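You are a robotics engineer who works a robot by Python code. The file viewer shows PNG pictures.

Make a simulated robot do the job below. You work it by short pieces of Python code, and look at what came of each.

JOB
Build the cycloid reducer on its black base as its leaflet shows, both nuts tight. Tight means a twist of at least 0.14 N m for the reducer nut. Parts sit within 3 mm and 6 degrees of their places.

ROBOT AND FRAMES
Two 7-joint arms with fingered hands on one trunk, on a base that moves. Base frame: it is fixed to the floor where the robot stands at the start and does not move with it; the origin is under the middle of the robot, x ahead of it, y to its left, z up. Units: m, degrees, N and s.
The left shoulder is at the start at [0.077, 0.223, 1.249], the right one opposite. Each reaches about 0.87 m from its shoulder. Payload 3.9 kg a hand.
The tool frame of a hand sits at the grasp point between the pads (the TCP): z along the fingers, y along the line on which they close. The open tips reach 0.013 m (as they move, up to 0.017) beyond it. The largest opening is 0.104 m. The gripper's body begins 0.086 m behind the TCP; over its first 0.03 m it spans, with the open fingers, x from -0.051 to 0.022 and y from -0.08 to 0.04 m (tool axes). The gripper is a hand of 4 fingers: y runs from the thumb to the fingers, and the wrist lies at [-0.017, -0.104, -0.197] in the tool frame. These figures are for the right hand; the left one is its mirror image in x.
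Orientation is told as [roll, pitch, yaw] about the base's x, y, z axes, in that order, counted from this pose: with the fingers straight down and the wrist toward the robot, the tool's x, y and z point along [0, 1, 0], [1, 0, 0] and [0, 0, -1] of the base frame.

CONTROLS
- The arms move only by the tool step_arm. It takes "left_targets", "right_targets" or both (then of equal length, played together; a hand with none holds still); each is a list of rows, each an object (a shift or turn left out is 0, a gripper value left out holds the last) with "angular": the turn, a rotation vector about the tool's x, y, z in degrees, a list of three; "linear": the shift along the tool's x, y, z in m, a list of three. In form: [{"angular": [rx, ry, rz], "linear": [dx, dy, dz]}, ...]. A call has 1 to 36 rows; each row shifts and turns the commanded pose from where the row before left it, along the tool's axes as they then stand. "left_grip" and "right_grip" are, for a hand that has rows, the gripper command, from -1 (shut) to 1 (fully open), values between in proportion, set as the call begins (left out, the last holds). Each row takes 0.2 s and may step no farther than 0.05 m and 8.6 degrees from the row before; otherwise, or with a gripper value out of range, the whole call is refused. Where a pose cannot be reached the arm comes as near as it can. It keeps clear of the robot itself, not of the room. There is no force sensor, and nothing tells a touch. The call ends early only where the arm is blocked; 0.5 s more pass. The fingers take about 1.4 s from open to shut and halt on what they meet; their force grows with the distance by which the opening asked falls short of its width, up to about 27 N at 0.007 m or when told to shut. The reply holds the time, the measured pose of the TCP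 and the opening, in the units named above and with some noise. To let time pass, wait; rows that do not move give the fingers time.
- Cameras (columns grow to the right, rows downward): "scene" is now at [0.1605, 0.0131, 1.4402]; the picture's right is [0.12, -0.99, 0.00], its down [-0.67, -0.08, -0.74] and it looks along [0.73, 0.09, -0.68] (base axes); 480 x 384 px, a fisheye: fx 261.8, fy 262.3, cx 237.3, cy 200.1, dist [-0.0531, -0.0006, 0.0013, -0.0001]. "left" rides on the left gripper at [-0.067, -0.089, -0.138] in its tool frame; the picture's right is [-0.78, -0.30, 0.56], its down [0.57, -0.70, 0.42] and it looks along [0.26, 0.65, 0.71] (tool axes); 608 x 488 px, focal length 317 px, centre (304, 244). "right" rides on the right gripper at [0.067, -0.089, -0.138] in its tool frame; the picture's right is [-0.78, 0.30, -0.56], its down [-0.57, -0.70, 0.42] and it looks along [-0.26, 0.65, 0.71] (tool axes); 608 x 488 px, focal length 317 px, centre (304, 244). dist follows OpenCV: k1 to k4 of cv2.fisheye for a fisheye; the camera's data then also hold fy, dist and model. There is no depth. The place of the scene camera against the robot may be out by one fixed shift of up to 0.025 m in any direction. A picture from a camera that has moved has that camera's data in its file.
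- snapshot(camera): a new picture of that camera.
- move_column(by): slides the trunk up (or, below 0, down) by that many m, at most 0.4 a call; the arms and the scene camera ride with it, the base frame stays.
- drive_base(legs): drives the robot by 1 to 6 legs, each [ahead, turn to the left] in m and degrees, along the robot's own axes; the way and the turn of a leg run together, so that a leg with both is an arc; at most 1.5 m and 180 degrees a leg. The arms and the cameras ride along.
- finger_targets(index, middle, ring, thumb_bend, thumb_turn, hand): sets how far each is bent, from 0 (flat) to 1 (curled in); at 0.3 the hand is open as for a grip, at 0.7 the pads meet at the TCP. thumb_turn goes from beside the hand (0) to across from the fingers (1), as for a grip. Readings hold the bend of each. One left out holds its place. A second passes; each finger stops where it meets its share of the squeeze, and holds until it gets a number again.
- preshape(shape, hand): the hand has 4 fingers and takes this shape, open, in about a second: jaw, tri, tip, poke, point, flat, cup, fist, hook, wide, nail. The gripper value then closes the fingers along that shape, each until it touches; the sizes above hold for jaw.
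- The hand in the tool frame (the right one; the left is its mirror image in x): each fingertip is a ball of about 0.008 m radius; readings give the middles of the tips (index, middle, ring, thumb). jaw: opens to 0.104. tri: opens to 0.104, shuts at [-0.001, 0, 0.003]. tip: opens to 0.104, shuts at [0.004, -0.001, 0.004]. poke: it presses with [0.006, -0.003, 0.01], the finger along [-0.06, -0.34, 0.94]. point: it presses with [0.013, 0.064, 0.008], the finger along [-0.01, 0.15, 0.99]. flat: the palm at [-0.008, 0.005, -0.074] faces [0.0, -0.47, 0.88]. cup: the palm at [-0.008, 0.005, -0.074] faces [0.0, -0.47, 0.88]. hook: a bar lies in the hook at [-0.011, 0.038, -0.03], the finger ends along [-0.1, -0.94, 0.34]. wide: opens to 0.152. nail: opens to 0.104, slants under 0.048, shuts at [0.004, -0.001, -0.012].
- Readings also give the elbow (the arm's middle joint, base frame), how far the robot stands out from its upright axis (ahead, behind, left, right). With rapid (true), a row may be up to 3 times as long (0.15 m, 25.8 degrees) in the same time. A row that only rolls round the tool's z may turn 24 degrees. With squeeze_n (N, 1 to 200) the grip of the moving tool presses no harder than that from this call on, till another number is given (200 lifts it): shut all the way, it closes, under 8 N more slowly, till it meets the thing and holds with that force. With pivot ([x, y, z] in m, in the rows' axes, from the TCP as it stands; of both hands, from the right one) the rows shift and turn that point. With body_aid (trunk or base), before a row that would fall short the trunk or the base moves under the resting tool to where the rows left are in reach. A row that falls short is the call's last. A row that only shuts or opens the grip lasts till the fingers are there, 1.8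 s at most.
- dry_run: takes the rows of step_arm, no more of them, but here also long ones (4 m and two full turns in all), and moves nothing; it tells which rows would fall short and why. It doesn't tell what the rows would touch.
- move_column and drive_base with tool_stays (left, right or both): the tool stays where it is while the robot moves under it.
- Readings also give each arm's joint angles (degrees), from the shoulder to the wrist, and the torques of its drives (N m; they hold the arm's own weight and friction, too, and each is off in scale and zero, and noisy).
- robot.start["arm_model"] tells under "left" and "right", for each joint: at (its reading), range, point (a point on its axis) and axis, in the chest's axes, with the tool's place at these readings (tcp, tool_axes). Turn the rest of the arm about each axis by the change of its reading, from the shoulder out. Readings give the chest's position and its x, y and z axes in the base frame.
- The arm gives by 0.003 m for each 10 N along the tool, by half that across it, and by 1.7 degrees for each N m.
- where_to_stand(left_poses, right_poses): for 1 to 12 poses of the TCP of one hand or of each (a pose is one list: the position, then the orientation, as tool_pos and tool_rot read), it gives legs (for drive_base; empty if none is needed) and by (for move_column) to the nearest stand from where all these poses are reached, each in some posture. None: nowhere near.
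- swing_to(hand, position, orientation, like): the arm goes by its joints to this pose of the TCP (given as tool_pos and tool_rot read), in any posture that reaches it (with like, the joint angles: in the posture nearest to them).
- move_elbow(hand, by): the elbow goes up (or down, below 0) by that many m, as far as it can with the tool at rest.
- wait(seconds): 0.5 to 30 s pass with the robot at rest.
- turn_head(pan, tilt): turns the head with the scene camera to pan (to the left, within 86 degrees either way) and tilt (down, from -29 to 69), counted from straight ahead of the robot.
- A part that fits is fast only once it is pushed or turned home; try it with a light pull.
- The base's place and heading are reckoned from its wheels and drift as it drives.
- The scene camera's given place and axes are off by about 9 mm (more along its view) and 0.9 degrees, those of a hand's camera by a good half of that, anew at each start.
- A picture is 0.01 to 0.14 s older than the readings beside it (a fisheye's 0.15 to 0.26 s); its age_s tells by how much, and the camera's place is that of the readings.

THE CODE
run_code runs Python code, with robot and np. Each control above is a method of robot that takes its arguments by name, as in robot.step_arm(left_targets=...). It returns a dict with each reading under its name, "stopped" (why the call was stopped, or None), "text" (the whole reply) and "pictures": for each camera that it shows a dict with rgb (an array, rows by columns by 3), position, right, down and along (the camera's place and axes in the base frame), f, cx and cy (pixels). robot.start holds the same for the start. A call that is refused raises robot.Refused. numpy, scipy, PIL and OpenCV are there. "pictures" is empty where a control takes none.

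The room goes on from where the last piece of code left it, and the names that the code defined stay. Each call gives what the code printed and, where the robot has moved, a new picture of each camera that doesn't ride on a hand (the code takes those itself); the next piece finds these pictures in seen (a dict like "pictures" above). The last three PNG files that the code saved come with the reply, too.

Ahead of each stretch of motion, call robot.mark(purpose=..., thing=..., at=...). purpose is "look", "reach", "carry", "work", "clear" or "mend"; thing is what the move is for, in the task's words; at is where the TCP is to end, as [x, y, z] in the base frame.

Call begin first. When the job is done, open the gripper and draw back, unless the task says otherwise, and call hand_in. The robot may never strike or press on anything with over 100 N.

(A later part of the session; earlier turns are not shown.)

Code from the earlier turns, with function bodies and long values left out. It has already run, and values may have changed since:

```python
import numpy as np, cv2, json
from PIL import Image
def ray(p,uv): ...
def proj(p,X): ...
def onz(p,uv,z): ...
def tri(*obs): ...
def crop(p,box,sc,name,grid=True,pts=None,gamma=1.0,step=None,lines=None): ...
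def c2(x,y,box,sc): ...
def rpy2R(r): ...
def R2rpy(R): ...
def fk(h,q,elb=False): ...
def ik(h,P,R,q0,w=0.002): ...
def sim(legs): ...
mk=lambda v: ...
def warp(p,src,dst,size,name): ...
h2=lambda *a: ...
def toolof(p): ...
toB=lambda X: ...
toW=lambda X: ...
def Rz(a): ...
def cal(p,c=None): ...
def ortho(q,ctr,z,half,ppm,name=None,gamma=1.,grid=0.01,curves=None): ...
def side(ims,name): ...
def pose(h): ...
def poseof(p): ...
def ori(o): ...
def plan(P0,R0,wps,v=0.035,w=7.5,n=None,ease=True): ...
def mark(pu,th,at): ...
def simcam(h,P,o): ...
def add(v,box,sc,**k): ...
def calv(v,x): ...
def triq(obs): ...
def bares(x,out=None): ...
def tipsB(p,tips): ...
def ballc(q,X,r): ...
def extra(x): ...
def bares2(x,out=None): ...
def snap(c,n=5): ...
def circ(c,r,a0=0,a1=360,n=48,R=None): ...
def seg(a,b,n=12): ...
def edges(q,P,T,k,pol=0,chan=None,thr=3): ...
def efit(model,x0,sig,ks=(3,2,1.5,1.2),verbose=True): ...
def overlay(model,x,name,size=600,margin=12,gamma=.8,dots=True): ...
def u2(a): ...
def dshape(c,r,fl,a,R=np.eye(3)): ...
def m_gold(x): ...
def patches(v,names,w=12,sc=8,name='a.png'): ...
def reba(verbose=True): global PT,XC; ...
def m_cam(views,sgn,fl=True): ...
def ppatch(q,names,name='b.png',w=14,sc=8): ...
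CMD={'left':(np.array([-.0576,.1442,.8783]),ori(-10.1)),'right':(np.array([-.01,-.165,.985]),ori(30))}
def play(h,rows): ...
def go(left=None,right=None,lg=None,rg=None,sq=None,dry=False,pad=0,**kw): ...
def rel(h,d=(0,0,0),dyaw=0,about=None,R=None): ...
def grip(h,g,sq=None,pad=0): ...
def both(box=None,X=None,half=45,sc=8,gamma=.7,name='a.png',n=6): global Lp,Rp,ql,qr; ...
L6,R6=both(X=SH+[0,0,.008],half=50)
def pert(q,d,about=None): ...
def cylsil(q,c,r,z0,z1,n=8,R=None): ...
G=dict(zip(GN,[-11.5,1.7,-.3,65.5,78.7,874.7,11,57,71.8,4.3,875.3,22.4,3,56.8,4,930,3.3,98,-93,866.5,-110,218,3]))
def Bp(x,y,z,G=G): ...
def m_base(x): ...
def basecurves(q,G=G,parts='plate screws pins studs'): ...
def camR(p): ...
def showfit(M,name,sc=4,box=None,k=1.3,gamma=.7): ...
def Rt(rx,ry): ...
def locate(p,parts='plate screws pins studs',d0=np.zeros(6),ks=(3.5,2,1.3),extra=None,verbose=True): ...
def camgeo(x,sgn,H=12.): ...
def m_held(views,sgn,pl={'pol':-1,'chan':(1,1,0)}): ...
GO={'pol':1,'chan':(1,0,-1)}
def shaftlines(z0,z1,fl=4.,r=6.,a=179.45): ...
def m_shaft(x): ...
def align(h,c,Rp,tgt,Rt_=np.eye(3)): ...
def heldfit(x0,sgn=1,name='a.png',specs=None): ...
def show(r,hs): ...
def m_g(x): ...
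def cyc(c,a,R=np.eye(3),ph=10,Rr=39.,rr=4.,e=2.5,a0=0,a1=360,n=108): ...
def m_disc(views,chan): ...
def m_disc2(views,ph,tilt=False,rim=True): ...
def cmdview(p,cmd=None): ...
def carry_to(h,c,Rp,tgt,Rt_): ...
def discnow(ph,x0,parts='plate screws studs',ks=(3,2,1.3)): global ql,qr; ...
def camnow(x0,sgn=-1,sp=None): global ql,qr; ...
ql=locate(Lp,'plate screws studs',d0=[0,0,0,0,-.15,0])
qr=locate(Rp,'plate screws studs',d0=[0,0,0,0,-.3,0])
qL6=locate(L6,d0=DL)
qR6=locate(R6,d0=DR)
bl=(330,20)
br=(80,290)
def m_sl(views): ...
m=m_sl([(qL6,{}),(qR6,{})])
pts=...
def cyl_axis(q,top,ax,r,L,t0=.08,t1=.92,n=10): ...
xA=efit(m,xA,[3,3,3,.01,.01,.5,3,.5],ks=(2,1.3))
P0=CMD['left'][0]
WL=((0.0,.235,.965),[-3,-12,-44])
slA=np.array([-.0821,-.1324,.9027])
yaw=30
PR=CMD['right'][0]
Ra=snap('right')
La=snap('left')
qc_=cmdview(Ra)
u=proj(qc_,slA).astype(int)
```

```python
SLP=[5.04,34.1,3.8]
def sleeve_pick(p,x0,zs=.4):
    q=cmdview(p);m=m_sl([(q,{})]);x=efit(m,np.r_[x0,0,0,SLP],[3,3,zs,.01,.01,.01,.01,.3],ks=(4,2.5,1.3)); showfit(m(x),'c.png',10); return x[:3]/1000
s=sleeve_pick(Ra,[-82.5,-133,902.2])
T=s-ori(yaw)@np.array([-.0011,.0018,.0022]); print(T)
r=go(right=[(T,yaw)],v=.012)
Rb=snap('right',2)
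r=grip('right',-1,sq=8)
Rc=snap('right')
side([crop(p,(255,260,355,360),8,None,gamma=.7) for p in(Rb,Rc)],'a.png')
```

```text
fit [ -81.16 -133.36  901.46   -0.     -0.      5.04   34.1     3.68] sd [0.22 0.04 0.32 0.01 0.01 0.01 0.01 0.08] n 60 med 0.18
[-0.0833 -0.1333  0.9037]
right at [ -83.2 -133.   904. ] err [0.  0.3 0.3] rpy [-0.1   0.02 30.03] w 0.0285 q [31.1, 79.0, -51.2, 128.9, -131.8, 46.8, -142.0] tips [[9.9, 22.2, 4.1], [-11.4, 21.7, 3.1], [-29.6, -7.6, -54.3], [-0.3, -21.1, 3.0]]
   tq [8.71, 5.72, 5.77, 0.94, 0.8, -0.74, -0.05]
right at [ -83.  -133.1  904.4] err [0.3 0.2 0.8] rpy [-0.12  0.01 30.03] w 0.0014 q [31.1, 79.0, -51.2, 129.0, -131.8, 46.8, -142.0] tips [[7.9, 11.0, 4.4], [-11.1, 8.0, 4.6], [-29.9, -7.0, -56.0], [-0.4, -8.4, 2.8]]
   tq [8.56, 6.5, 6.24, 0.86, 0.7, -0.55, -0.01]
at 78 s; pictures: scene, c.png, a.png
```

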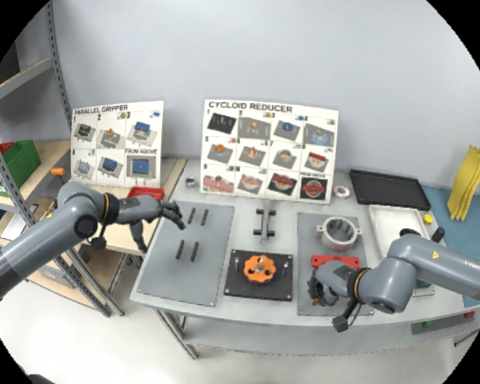

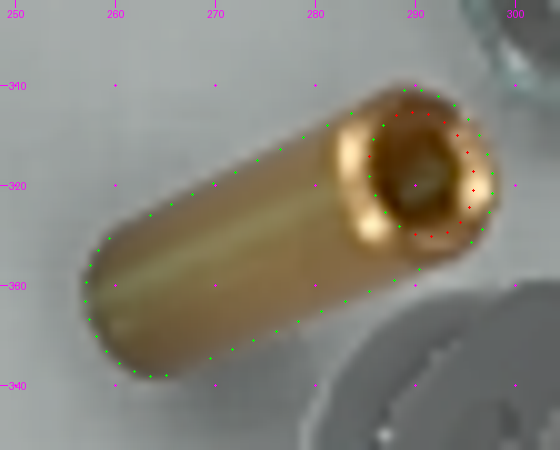

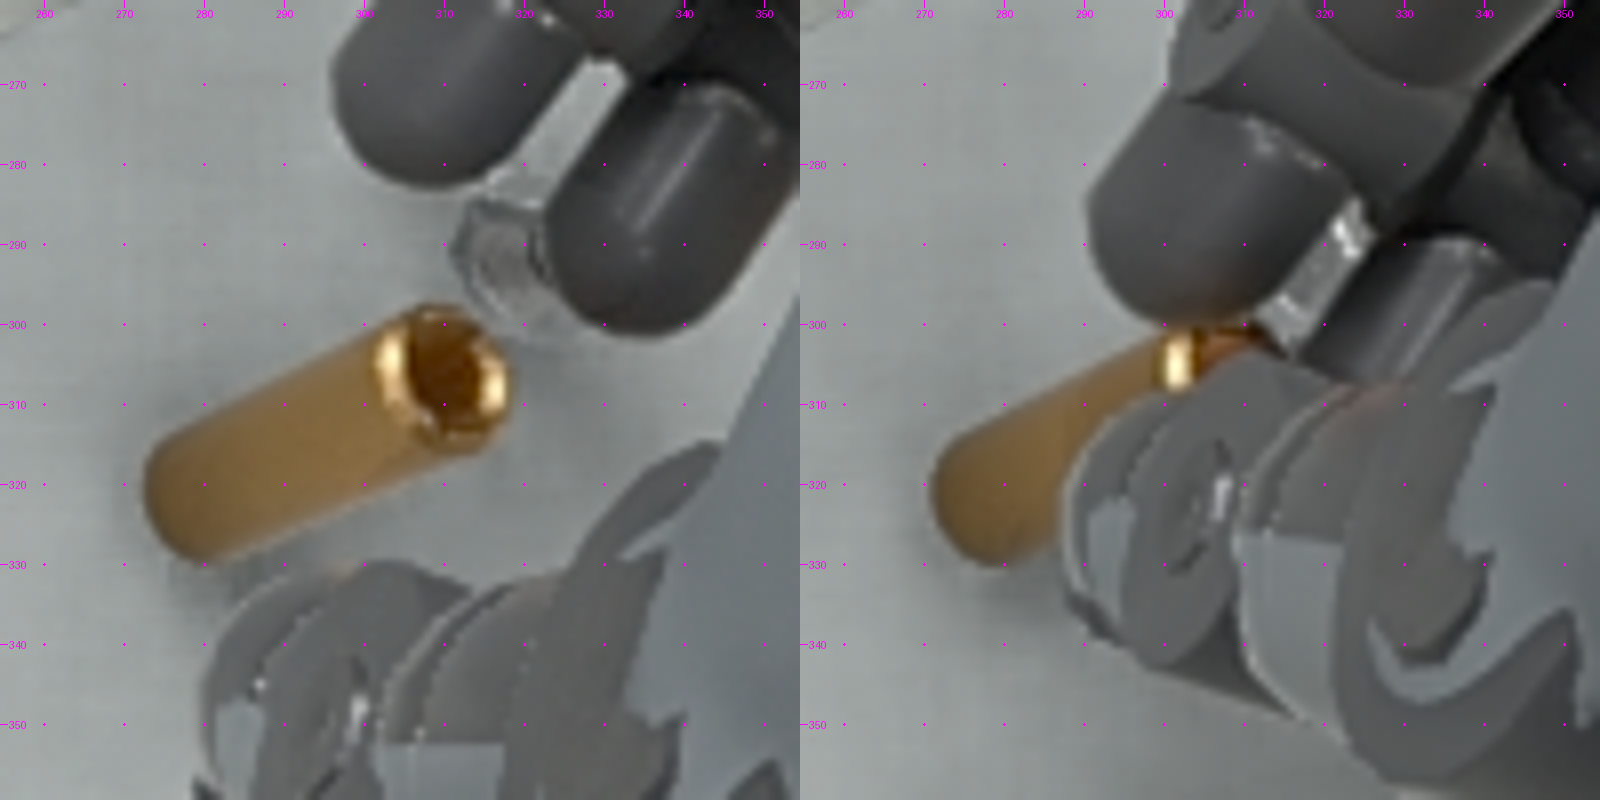

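```python
mark('mend','brass sleeve 1',rel('right',(0,0,-5.5))[0])
r=grip('right',-.68)
r=go(right=[rel('right',(0,0,-5.5))],n=2)
Rb=snap('right',2)
r=grip('right',-1,sq=8)
Rc=snap('right')
side([crop(p,(255,260,355,360),8,None,gamma=.7) for p in(Rb,Rc)],'a.png')
```

```text
right at [ -83.2 -133.1  904.1] err [0.1 0.2 0.4] rpy [-0.11  0.02 30.03] w 0.0145 q [31.1, 79.0, -51.2, 128.9, -131.8, 46.8, -142.0] tips [[8.3, 15.8, 3.8], [-11.0, 16.0, 4.4], [-30.2, -7.5, -54.7], [0.2, -16.1, 2.7]]
   tq [8.79, 5.57, 6.48, 0.84, 0.64, -0.62, -0.03]
right at [ -83.2 -133.9  899. ] err [ 0.  -0.6  0.8] rpy [-0.2   0.02 29.91] w 0.0147 q [30.8, 78.4, -51.6, 128.5, -132.6, 46.5, -142.0] tips [[8.3, 15.8, 3.8], [-11.0, 16.0, 4.4], [-30.2, -7.5, -54.7], [0.2, -16.1, 2.7]]
   tq [8.17, 5.62, 6.4, 1.12, 0.56, -0.74, -0.04]
right at [ -83.3 -133.7  899.2] err [-0.  -0.4  1. ] rpy [-0.21 -0.01 29.91] w 0.0005 q [30.8, 78.4, -51.6, 128.5, -132.6, 46.5, -142.0] tips [[7.1, 7.2, 5.2], [-11.1, 7.9, 3.6], [-30.2, -6.8, -60.0], [0.2, -10.3, 1.9]]
   tq [8.13, 5.78, 6.43, 0.47, 0.63, -0.4, -0.11]
at 81 s; pictures: scene, a.png
```

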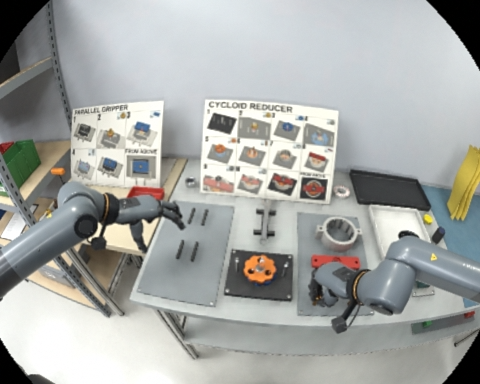

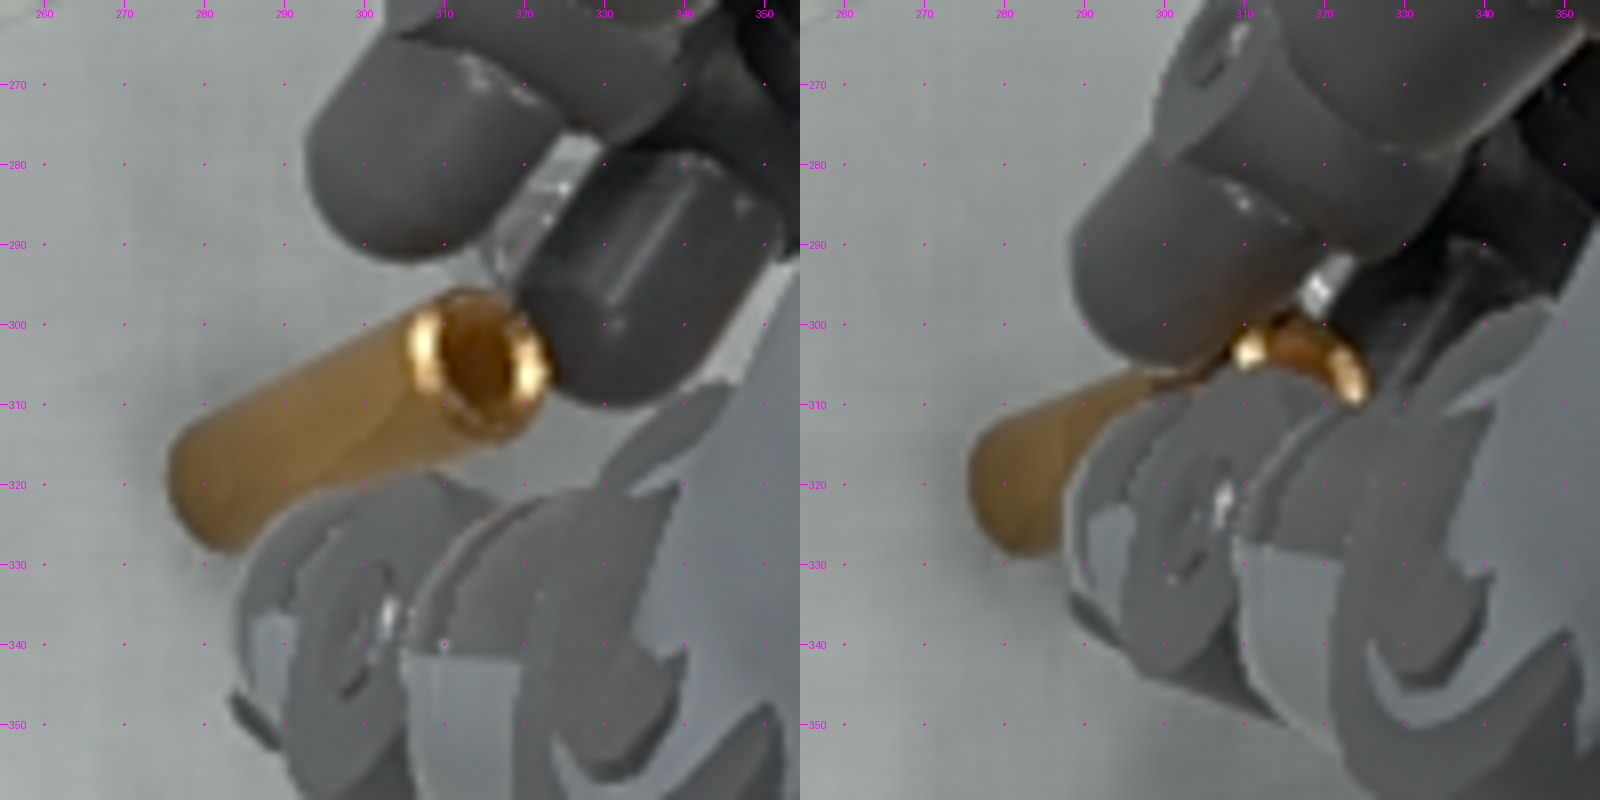

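```python
PIN={k:Bp(*(u2(a)[:2]*G['Rp']),909.5) for k,a in (('B',0),('L',120),('R',240))};print(PIN)
mark('carry','brass sleeve 1',PIN['L']+[0,0,.035])
r=go(right=[rel('right',(0,0,40))],v=.012)
Rd=snap('right');Ld=snap('left')
side([crop(Rd,(255,260,355,360),8,None,gamma=.7),crop(Ld,(508,0,608,100),8,None,gamma=.7)],'a.png')
```

```text
{'B': array([0.012 , 0.0013, 0.9095]), 'L': array([-0.0216,  0.0211,  0.9095]), 'R': array([-0.022 , -0.0179,  0.9095])}
right at [ -83.9 -132.2  939.1] err [-0.6  1.1  1. ] rpy [-0.17  0.04 29.93] w 0.0006 q [33.8, 82.2, -48.6, 131.7, -126.0, 48.9, -142.6] tips [[7.1, 7.2, 5.2], [-11.1, 7.9, 3.6], [-29.9, -5.5, -63.8], [0.2, -10.3, 1.9]]
   tq [9.0, 6.13, 6.41, 0.42, 0.69, -0.61, -0.05]
at 82 s; pictures: scene, a.png
```

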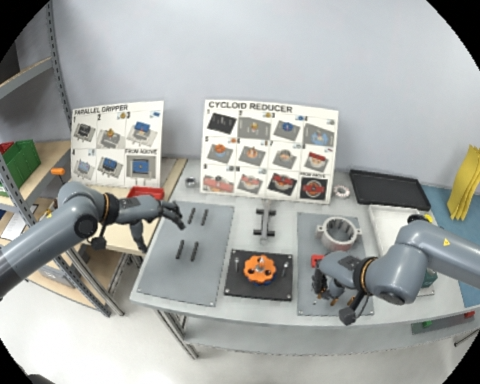

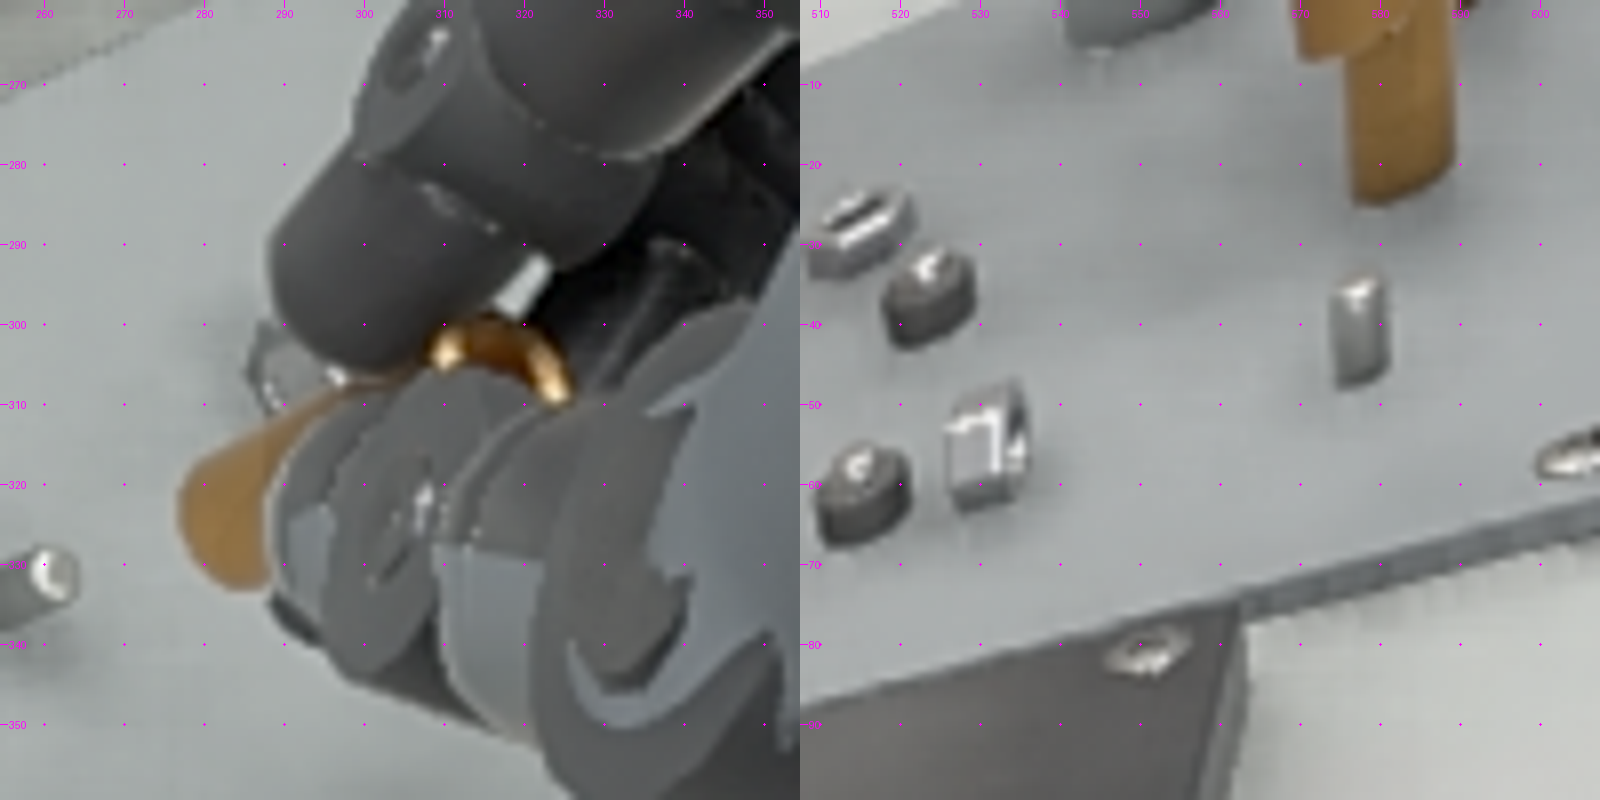

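```python
yaw=33
T=PIN['L']*[1,1,0]-ori(yaw)@np.array([-.001,0,0])+[0,0,.947]
P0=CMD['right'][0]
r=go(right=[(P0+[.01,.04,.02],31),(T+[-.014,-.02,.012],33),(T,yaw)],v=.03)
def look2(X,half=40,sc=10,name='b.png',n=8,parts='plate screws studs'):
    global ql,qr
    both(X=X,half=half,sc=sc,name=name,n=n)
    ql=locate(Lp,parts,d0=[0,0,-1,0,-.15,0],ks=(4,3,2,1.3));qr=locate(Rp,parts,d0=[0,0,0,0,-.2,0],ks=(4,3,2,1.3))
look2(PIN['L']+[0,0,.015])
Image.fromarray(np.hstack([Lp['rgb'],Rp['rgb']])).save('a.png')
print([ (k,proj(ql,v).round(1),proj(qr,v).round(1)) for k,v in PIN.items()])
```

```text
right at [-22.2  24.2 946.4] err [-0.1  2.2 -0.6] rpy [ 0.07  0.05 33.21] w 0.0006 q [51.3, 46.6, -56.4, 111.7, -134.2, 65.8, -140.3] tips [[7.1, 7.2, 5.2], [-11.1, 7.9, 3.6], [-29.9, -5.5, -63.8], [0.2, -8.9, 2.6]]
   tq [12.82, 2.35, 7.39, 1.84, 0.64, -0.74, -0.08]
left view shift [-0.69  0.    1.04  0.16 -0.29 -0.02] n 177 inl 121 med 0.22
right view shift [ 2.07 -0.02  0.61 -0.25 -0.23 -0.22] n 157 inl 122 med 0.11
[('B', array([433.7, 121.3]), array([327.2, 333.1])), ('L', array([465.1, 126.9]), array([277.7, 329.4])), ('R', array([476. ,  98.8]), array([307.8, 388.3]))]
at 84 s; pictures: scene, b.png, a.png
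```

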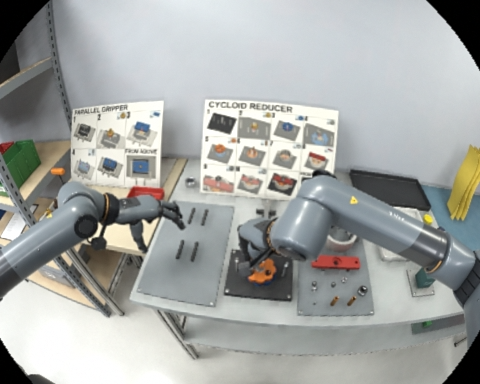

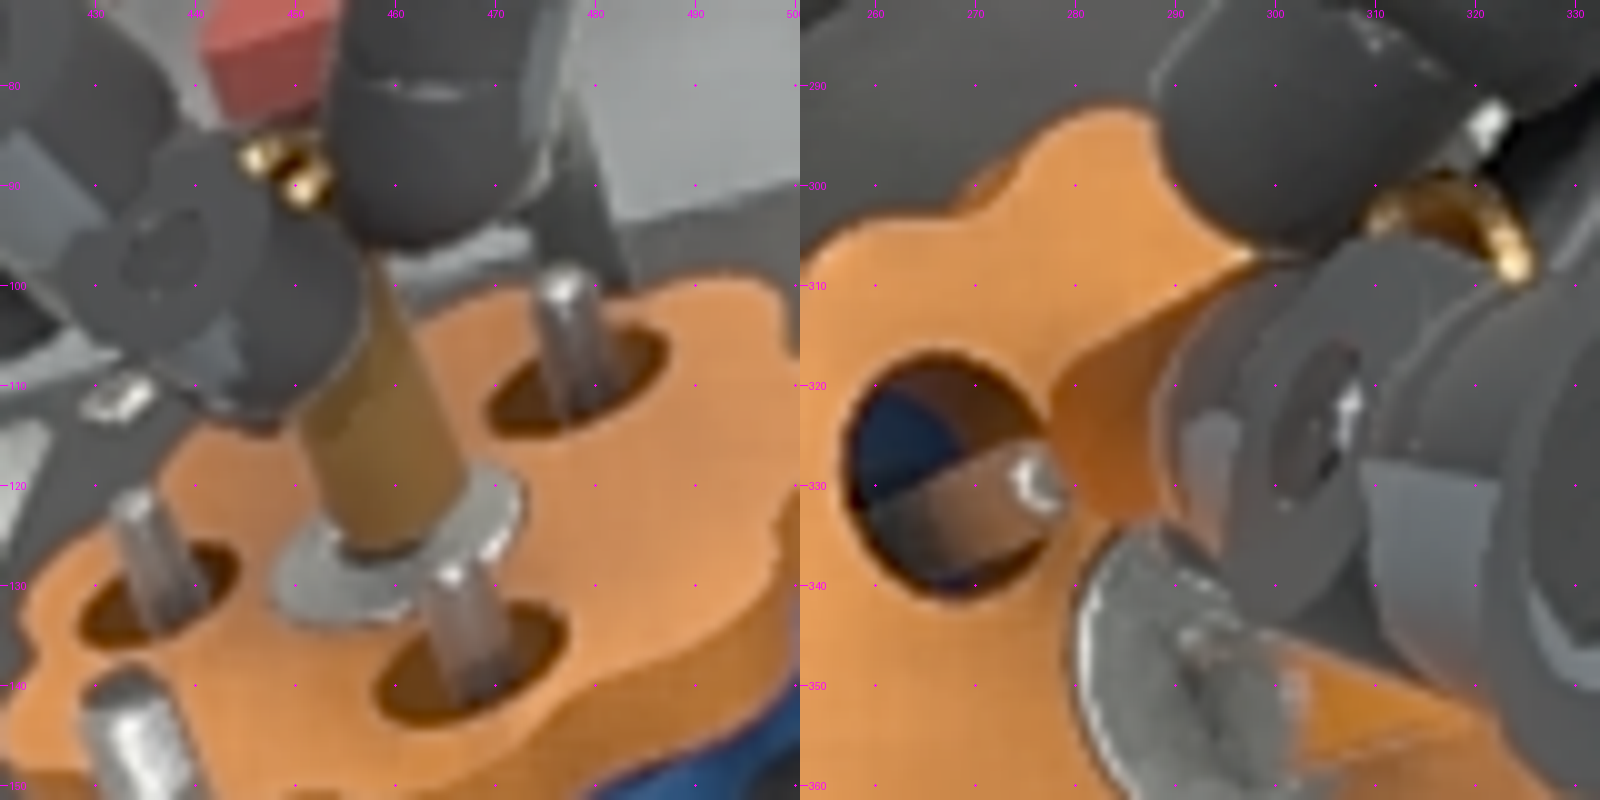

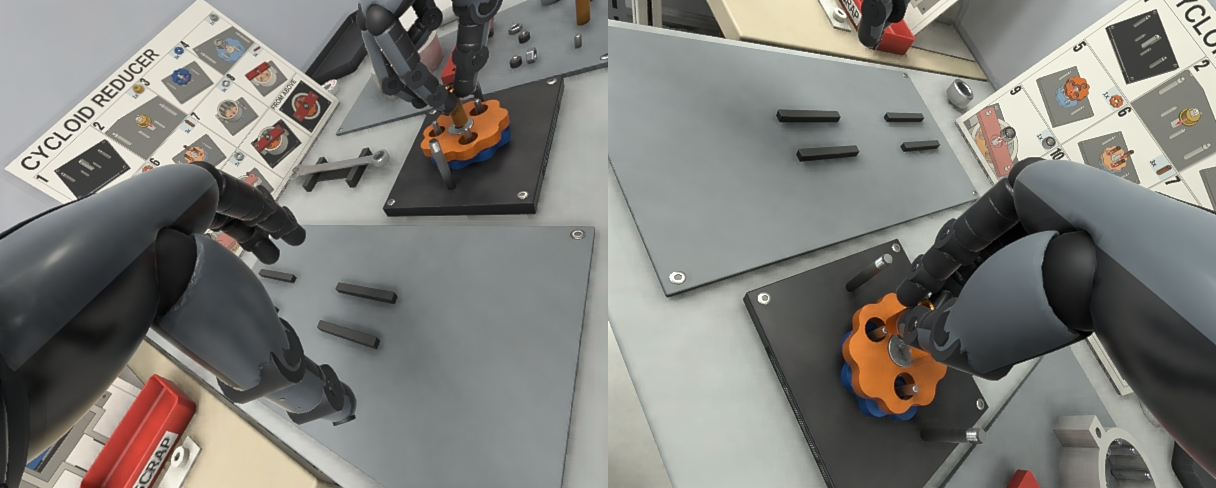

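```python
def m_sl2(views):
    def m(x):
        bot=x[:3]/1000;ax=Rt(x[3],x[4])[:,2];r=.00504;L=.0341;top=bot+ax*L;out=[]
        for q,sp in views:
            for key,i in(('s1',0),('s2',1)):
                if key in sp: out.append((q,cyl_axis(q,top,ax,r,L,*sp[key])[i],{}))
            R=cyl_axis(q,top,ax,r,L)[2]
            if 'bot' in sp: out.append((q,circ(bot,r,*sp['bot'],14,R),{}))
            if 'top' in sp: out.append((q,circ(top-ax*.0003,r,*sp['top'],8,R),sp.get('to',GO)))
        return out
    return m
def slfit(x0,spl,spr,sig=(2,2,2,4,4),name='a.png'):
    m=m_sl2([(ql,spl),(qr,spr)]);x=efit(m,x0,sig,ks=(2.5,2,1.3));ims=[]
    for q in(ql,qr):
        u=proj(q,x[:3]/1000+[0,0,.012]).astype(int);ims.append(showfit([k for k in m(x) if k[0] is q],None,12,box=(u[0]-32,u[1]-32,u[0]+32,u[1]+32)))
    side(ims,name);return x
b=triq([(ql,(459.5,120.5)),(qr,(285,325))]);t=triq([(ql,(449,89)),(qr,(317,306.5))]);print(b*1000,t*1000,np.linalg.norm(t-b))
ax=(t-b)/np.linalg.norm(t-b)
spl={'s1':(.5,.95),'s2':(.72,.95),'bot':(-80,80)};spr={'s2':(.5,.95),'bot':(-85,45),'top':(130,215)}
x=slfit(np.r_[b*1000,-np.degrees(ax[1]),np.degrees(ax[0])],spl,spr)
def pinfit(k,views,z0=.901,z1=.906):
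    def m(x):
        out=[]
        for q in views: out+=[(q,l,{}) for l in cylsil(q,x/1000,.003,z0,z1,8)[0]]
        return out
    return efit(m,PIN[k][:2]*1000,[1,1],ks=(1.5,1.2))
print(pinfit('L',[ql,qr]),PIN['L'])
```

```text
[-20.0394  21.6332 917.0006] [-20.0411  23.6207 950.384 ] 0.03344247758779826
fit [-20.23  21.97 915.75  -1.8    2.92] sd [0.07 0.07 0.11 0.34 0.28] n 61 med 0.25
fit [-21.37  21.19] sd [0.07 0.05] n 31 med 0.11
[-21.3749  21.1919] [-0.0216  0.0211  0.9095]
at 84 s; pictures: a.png
```

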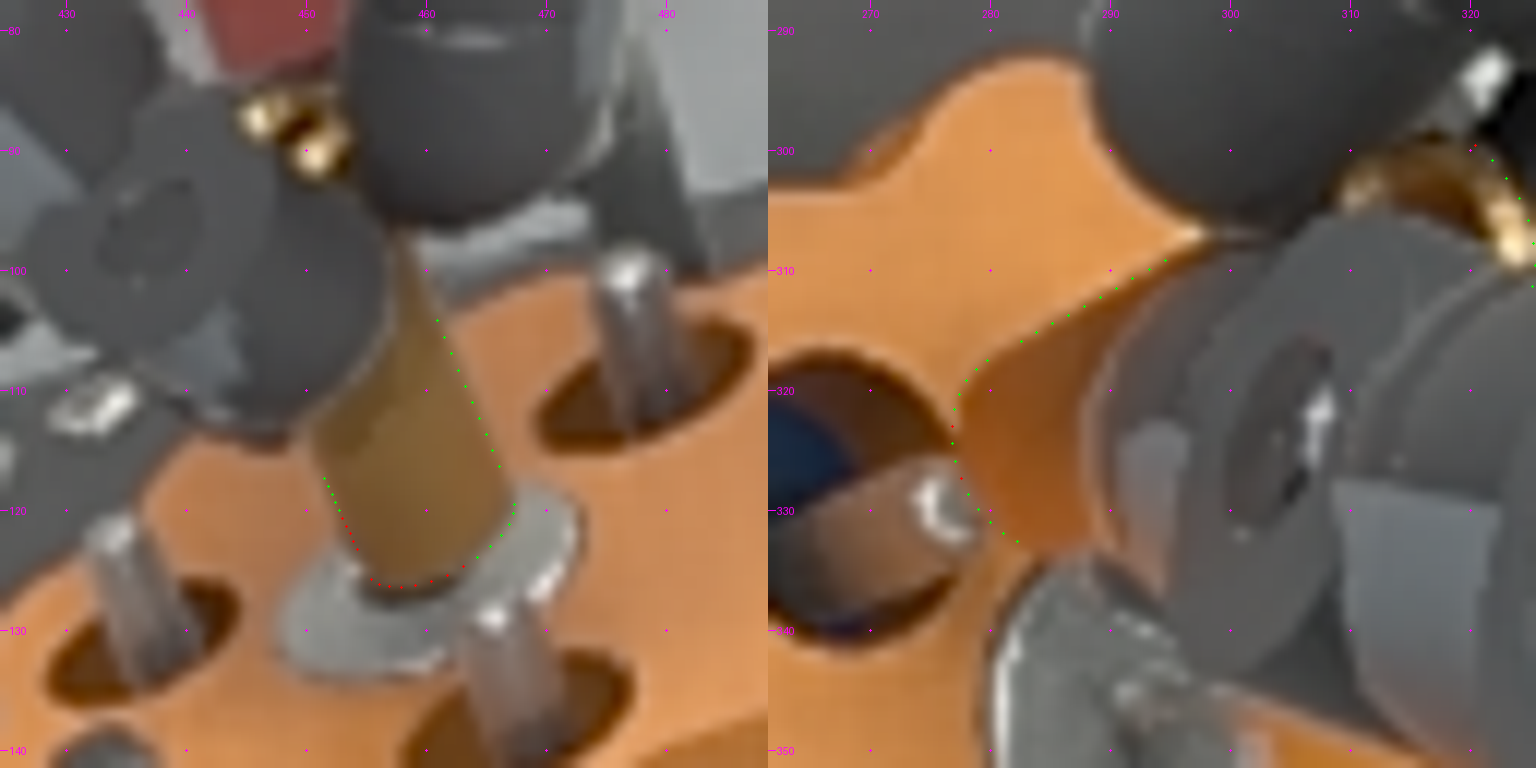

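```python
tg=np.array([-.0214,.0212,.9115])
w=align('right',x[:3]/1000,Rt(-2.3,2.0),tg);w2=(w[0]-[0,0,.006],w[1])
r=go(right=[w,w2],v=.002,w=1.5)
look2(PIN['L']+[0,0,.008])
x=slfit([-21.4,21.2,905.8,0,0],{'s1':(.5,.95),'s2':(.72,.95),'bot':(-80,80)},spr)
```

```text
right at [-23.4  20.9 937.3] err [0.9 0.9 0.5] rpy [ 0.77 -2.88 32.87] w 0.0032 q [48.0, 48.0, -55.9, 114.0, -137.8, 62.7, -139.0] tips [[6.8, 5.9, 2.4], [-11.1, 7.9, 3.6], [-29.3, -3.4, -63.8], [-0.8, -10.0, 2.4]]
   tq [12.91, 1.66, 7.17, 2.14, 0.54, -0.6, -0.1]
left view shift [-0.77  0.02  1.24  0.   -0.27  0.  ] n 171 inl 115 med 0.22
right view shift [ 0.05  0.32  0.9  -0.03 -0.07  0.16] n 154 inl 123 med 0.11
fit [-22.02  21.19 906.76   4.08   1.89] sd [0.07 0.06 0.11 0.33 0.27] n 62 med 0.17
at 86 s; pictures: scene, b.png, a.png
```

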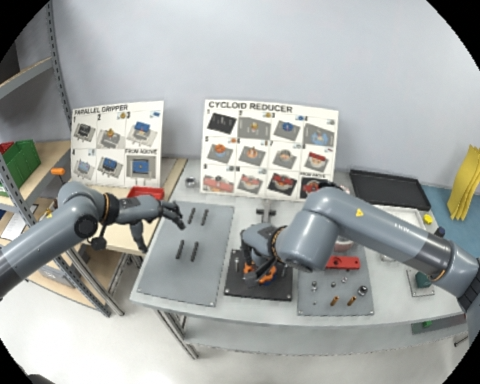

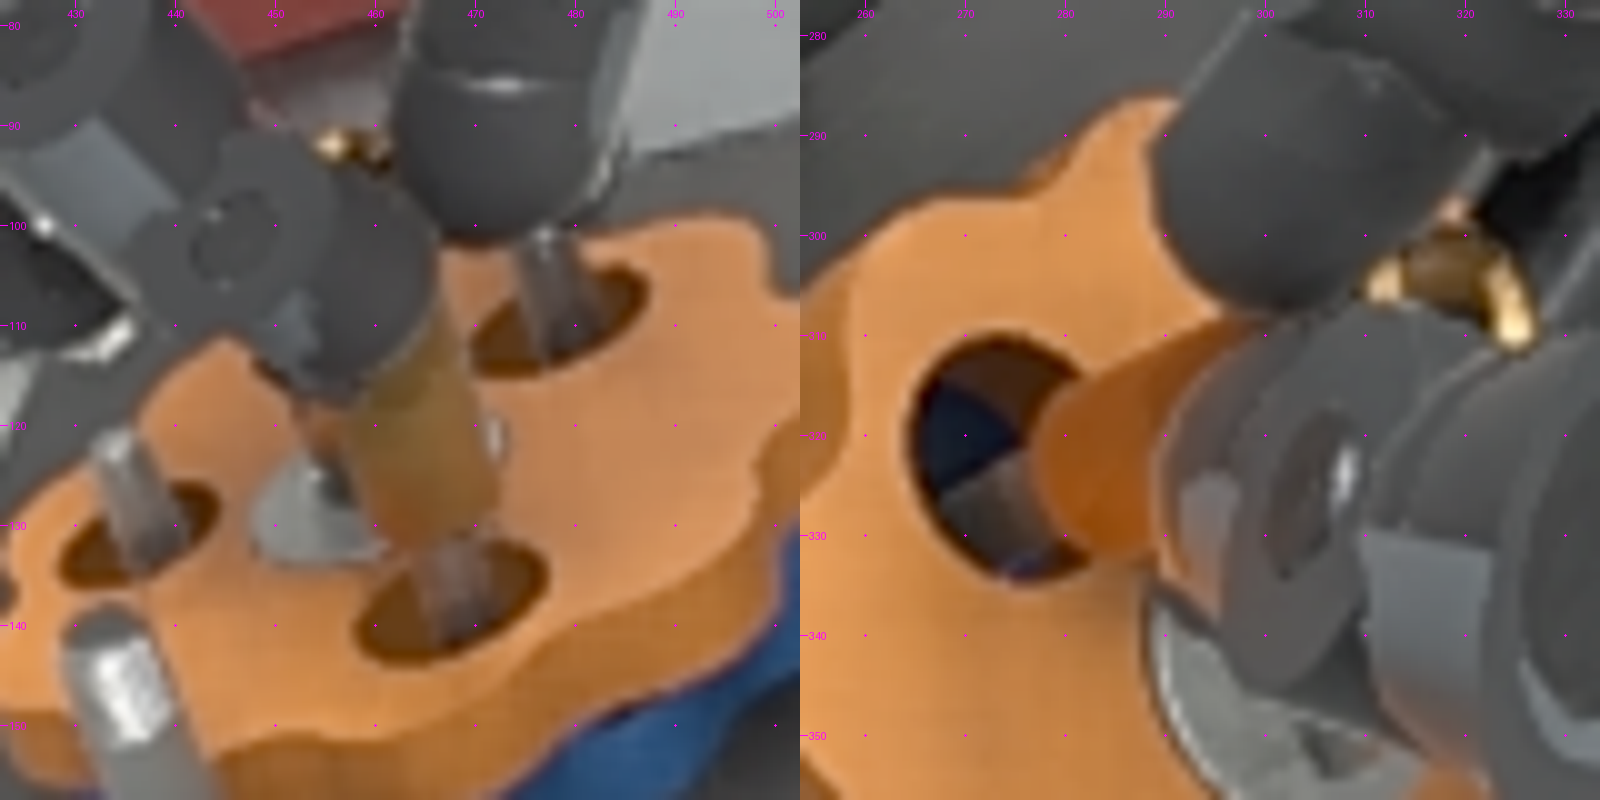

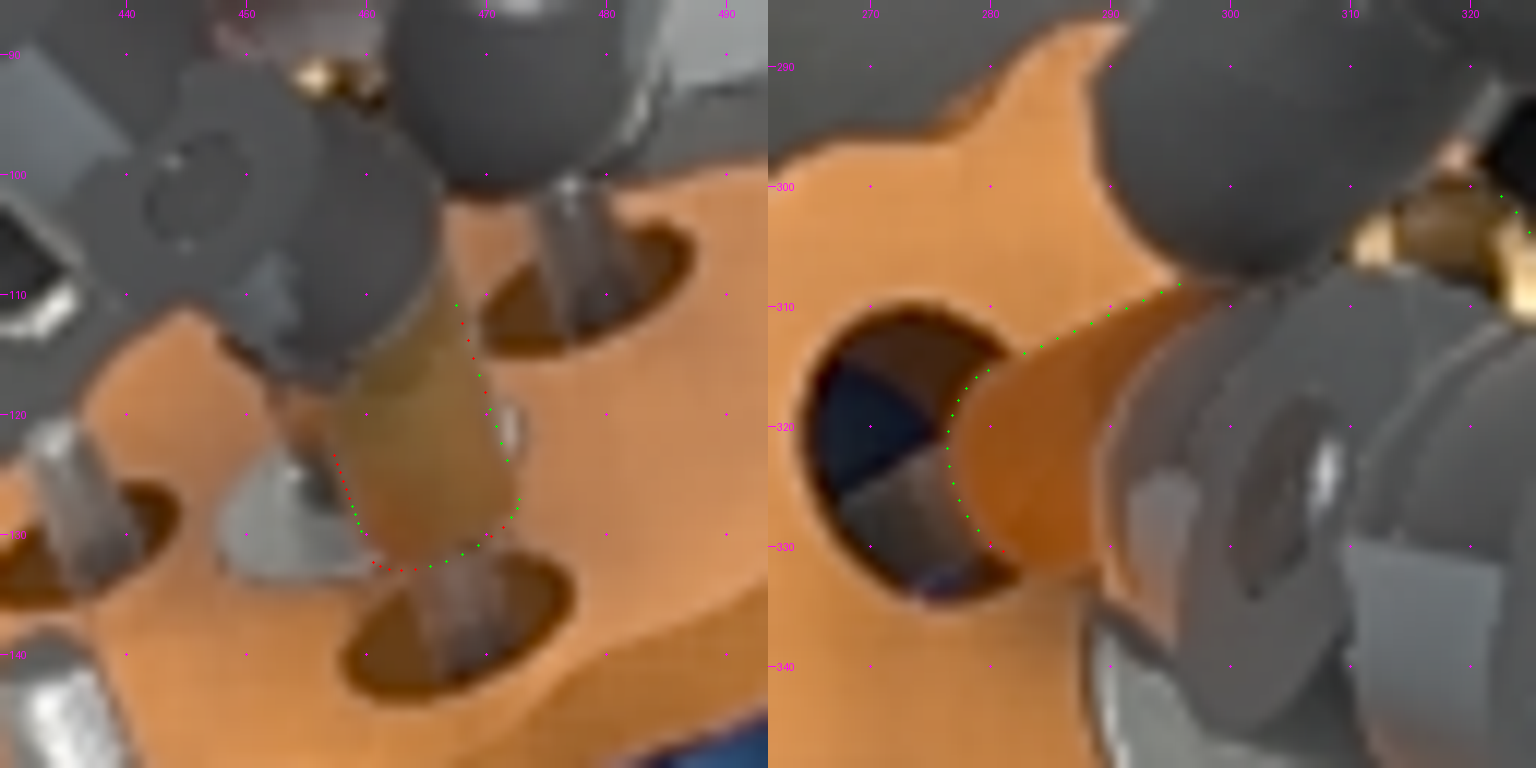

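```python
t=triq([(ql,(457.5,92.5)),(qr,(318.3,307))]);print(t*1000,proj(ql,t),proj(qr,t))
ims=[]
for q in(ql,qr):
    u=proj(q,[-.0214,.0212,.925]).astype(int)
    ims.append(crop(q,(u[0]-33,u[1]-33,u[0]+33,u[1]+33),12,None,gamma=.7,lines=[proj(q,circ([-.0214,.0212,z],.005)[0]) for z in(.9068,.9409)]+[proj(q,l[0]) for l in cylsil(q,[-.0214,.0212],.005,.9068,.9409)[0]]))
side(ims,'a.png')
```

```text
[-23.6902  19.7148 942.7565] [457.1998  92.3647] [318.166  307.0638]
at 86 s; pictures: a.png
```

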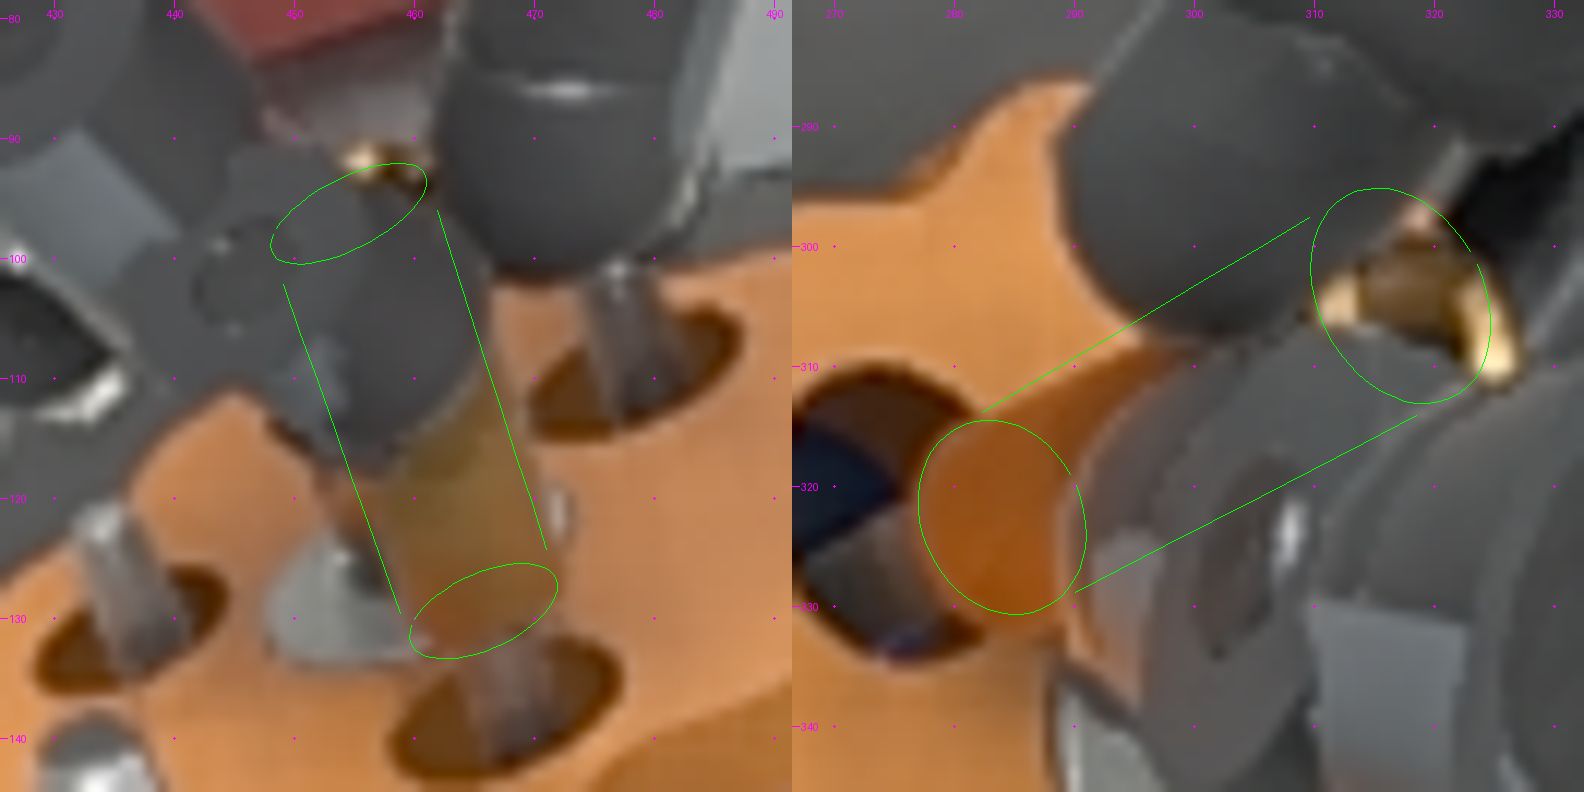

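```python
w=align('right',np.array([-.0220,.0210,.9068]),Rt(3.3,0),np.array([-.0216,.0212,.9050]));w2=(w[0]-[0,0,.007],w[1])
r=go(right=[w,w2],v=.0025,w=2)
def slshow(k,zb,name='a.png'):
    ims=[];c=PIN[k][:2]
    for q in(ql,qr):
        u=proj(q,[*c,zb+.018]).astype(int)
        ims.append(crop(q,(u[0]-33,u[1]-33,u[0]+33,u[1]+33),12,None,gamma=.7,lines=[proj(q,circ([*c,z],.005)[0]) for z in(zb,zb+.0341)]+[proj(q,l[0]) for l in cylsil(q,c,.005,zb,zb+.0341)[0]]))
    side(ims,name)
look2(PIN['L']+[0,0,.005]);slshow('L',.898)
```

```text
right at [-23.7  22.9 929.1] err [0.3 1.  1.2] rpy [-1.89 -1.16 33.11] w 0.0031 q [49.6, 45.8, -57.7, 112.4, -139.4, 65.4, -138.9] tips [[7.5, 6.0, 3.7], [-11.1, 7.9, 3.6], [-29.3, -3.4, -63.8], [-0.8, -10.0, 2.4]]
   tq [13.24, 1.49, 7.37, 1.47, 0.44, -0.52, 0.05]
left view shift [-0.84 -0.08  1.11  0.16 -0.28  0.03] n 154 inl 108 med 0.21
right view shift [ 0.69  0.3  -0.55  0.01  0.03  0.02] n 147 inl 113 med 0.14
at 88 s; pictures: scene, b.png, a.png
```

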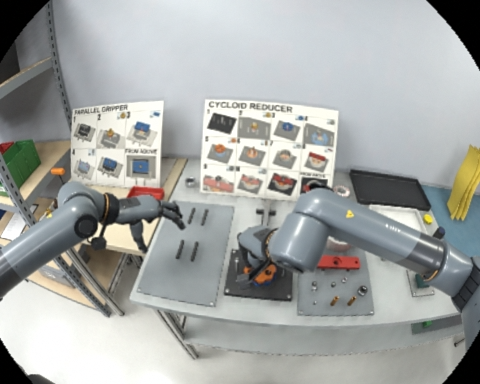

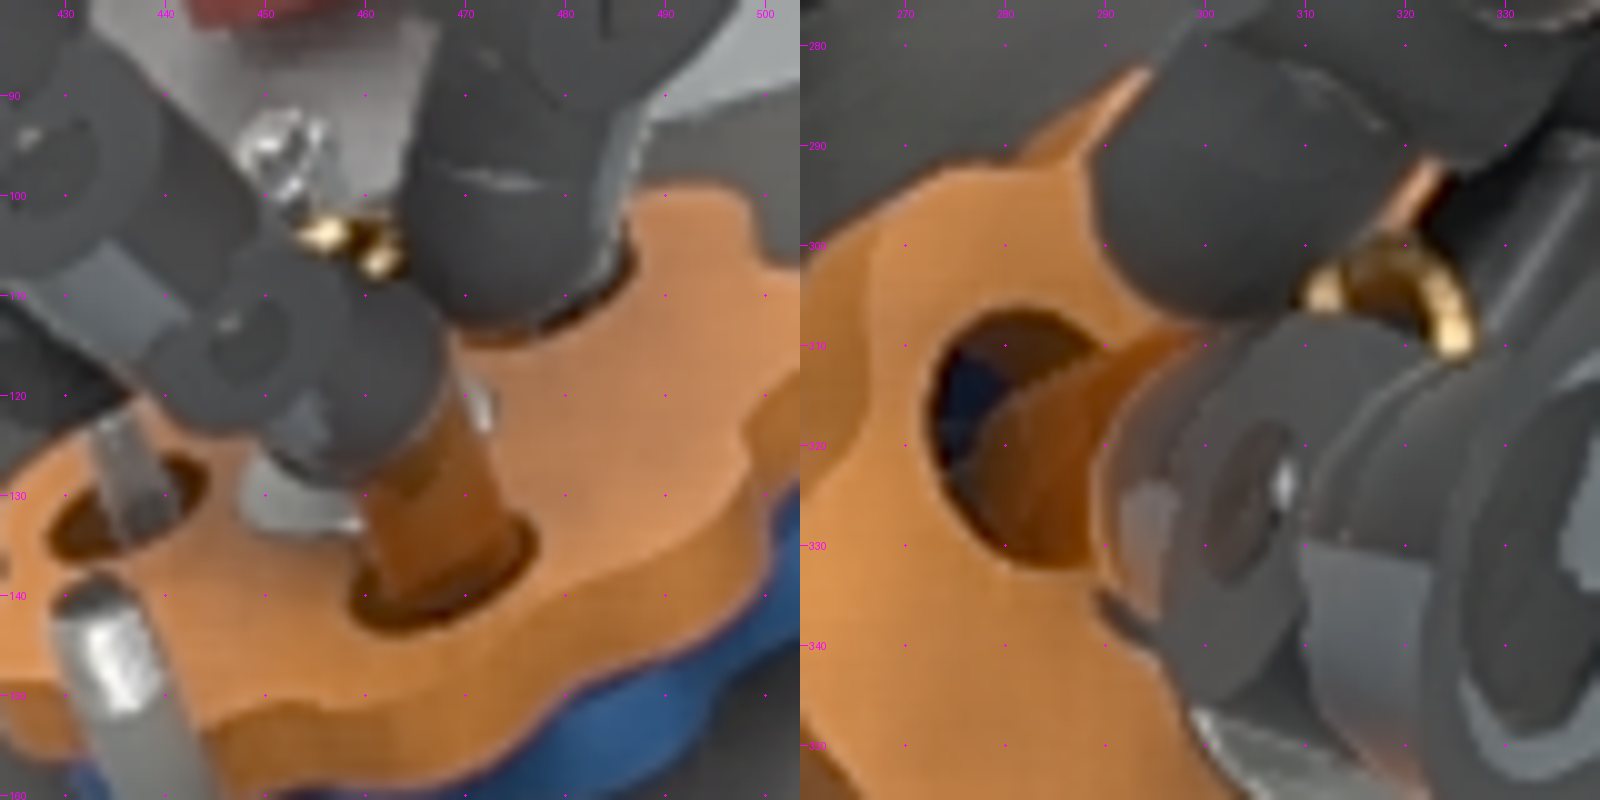

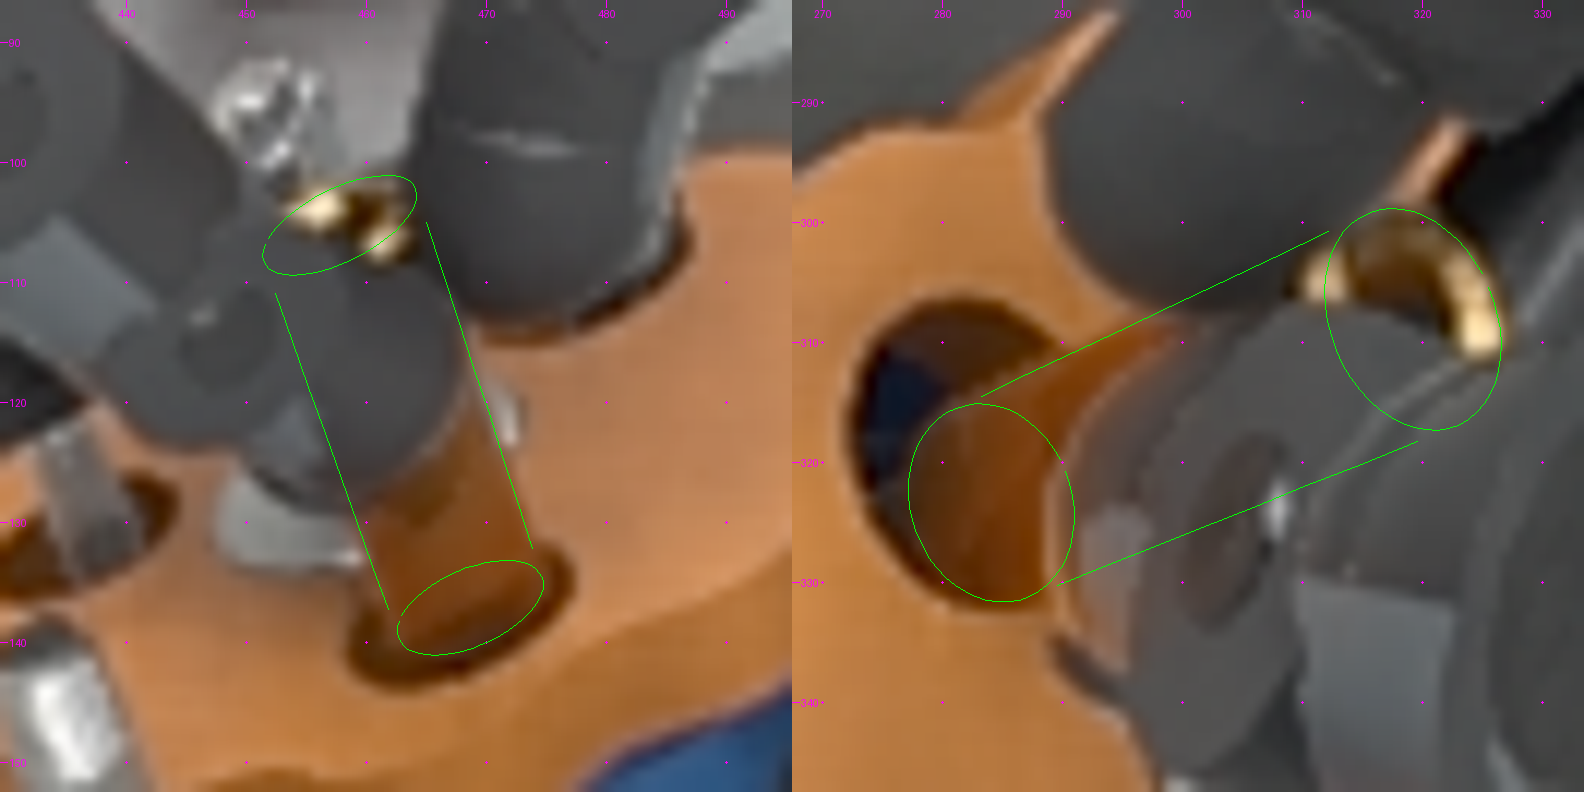

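```python
w=rel('right',(0,0,-13))
r=go(right=[w],v=.004)
look2(PIN['L']+[0,0,-.005],name='c.png',n=3);
mark('clear','brass sleeve 1',w[0]);r=grip('right',-.6)
look2(PIN['L']+[0,0,-.005],n=4);slshow('L',.875)
```

```text
right at [-24.9  24.  916.1] err [-0.9  2.1  1.3] rpy [-1.85 -1.14 33.02] w 0.0023 q [48.8, 45.5, -58.7, 111.7, -140.7, 64.2, -138.7] tips [[7.5, 6.0, 3.7], [-11.1, 7.9, 3.6], [-29.3, -3.4, -63.8], [-0.2, -9.3, 1.8]]
   tq [12.36, 1.77, 7.23, 1.37, 0.46, -0.51, -0.03]
left view shift [-0.86 -0.09  1.19  0.12 -0.28 -0.  ] n 153 inl 105 med 0.21
right view shift [ 1.68 -0.93  0.14  0.   -0.    0.11] n 145 inl 114 med 0.13
right at [-24.9  23.9 916.5] err [-0.9  2.   1.6] rpy [-1.85 -1.16 33.02] w 0.019 q [48.8, 45.5, -58.7, 111.7, -140.7, 64.2, -138.7] tips [[8.1, 17.6, 3.3], [-10.7, 16.8, 4.5], [-29.8, -7.6, -53.4], [0.0, -18.8, 3.0]]
   tq [12.55, 1.75, 7.19, 2.03, 0.59, -0.7, -0.07]
left view shift [-0.91 -0.02  1.33 -0.   -0.23 -0.08] n 167 inl 121 med 0.19
right view shift [ 1.62 -0.94 -0.15  0.02  0.05  0.11] n 146 inl 114 med 0.13
at 91 s; pictures: scene, c.png, b.png, a.png
```

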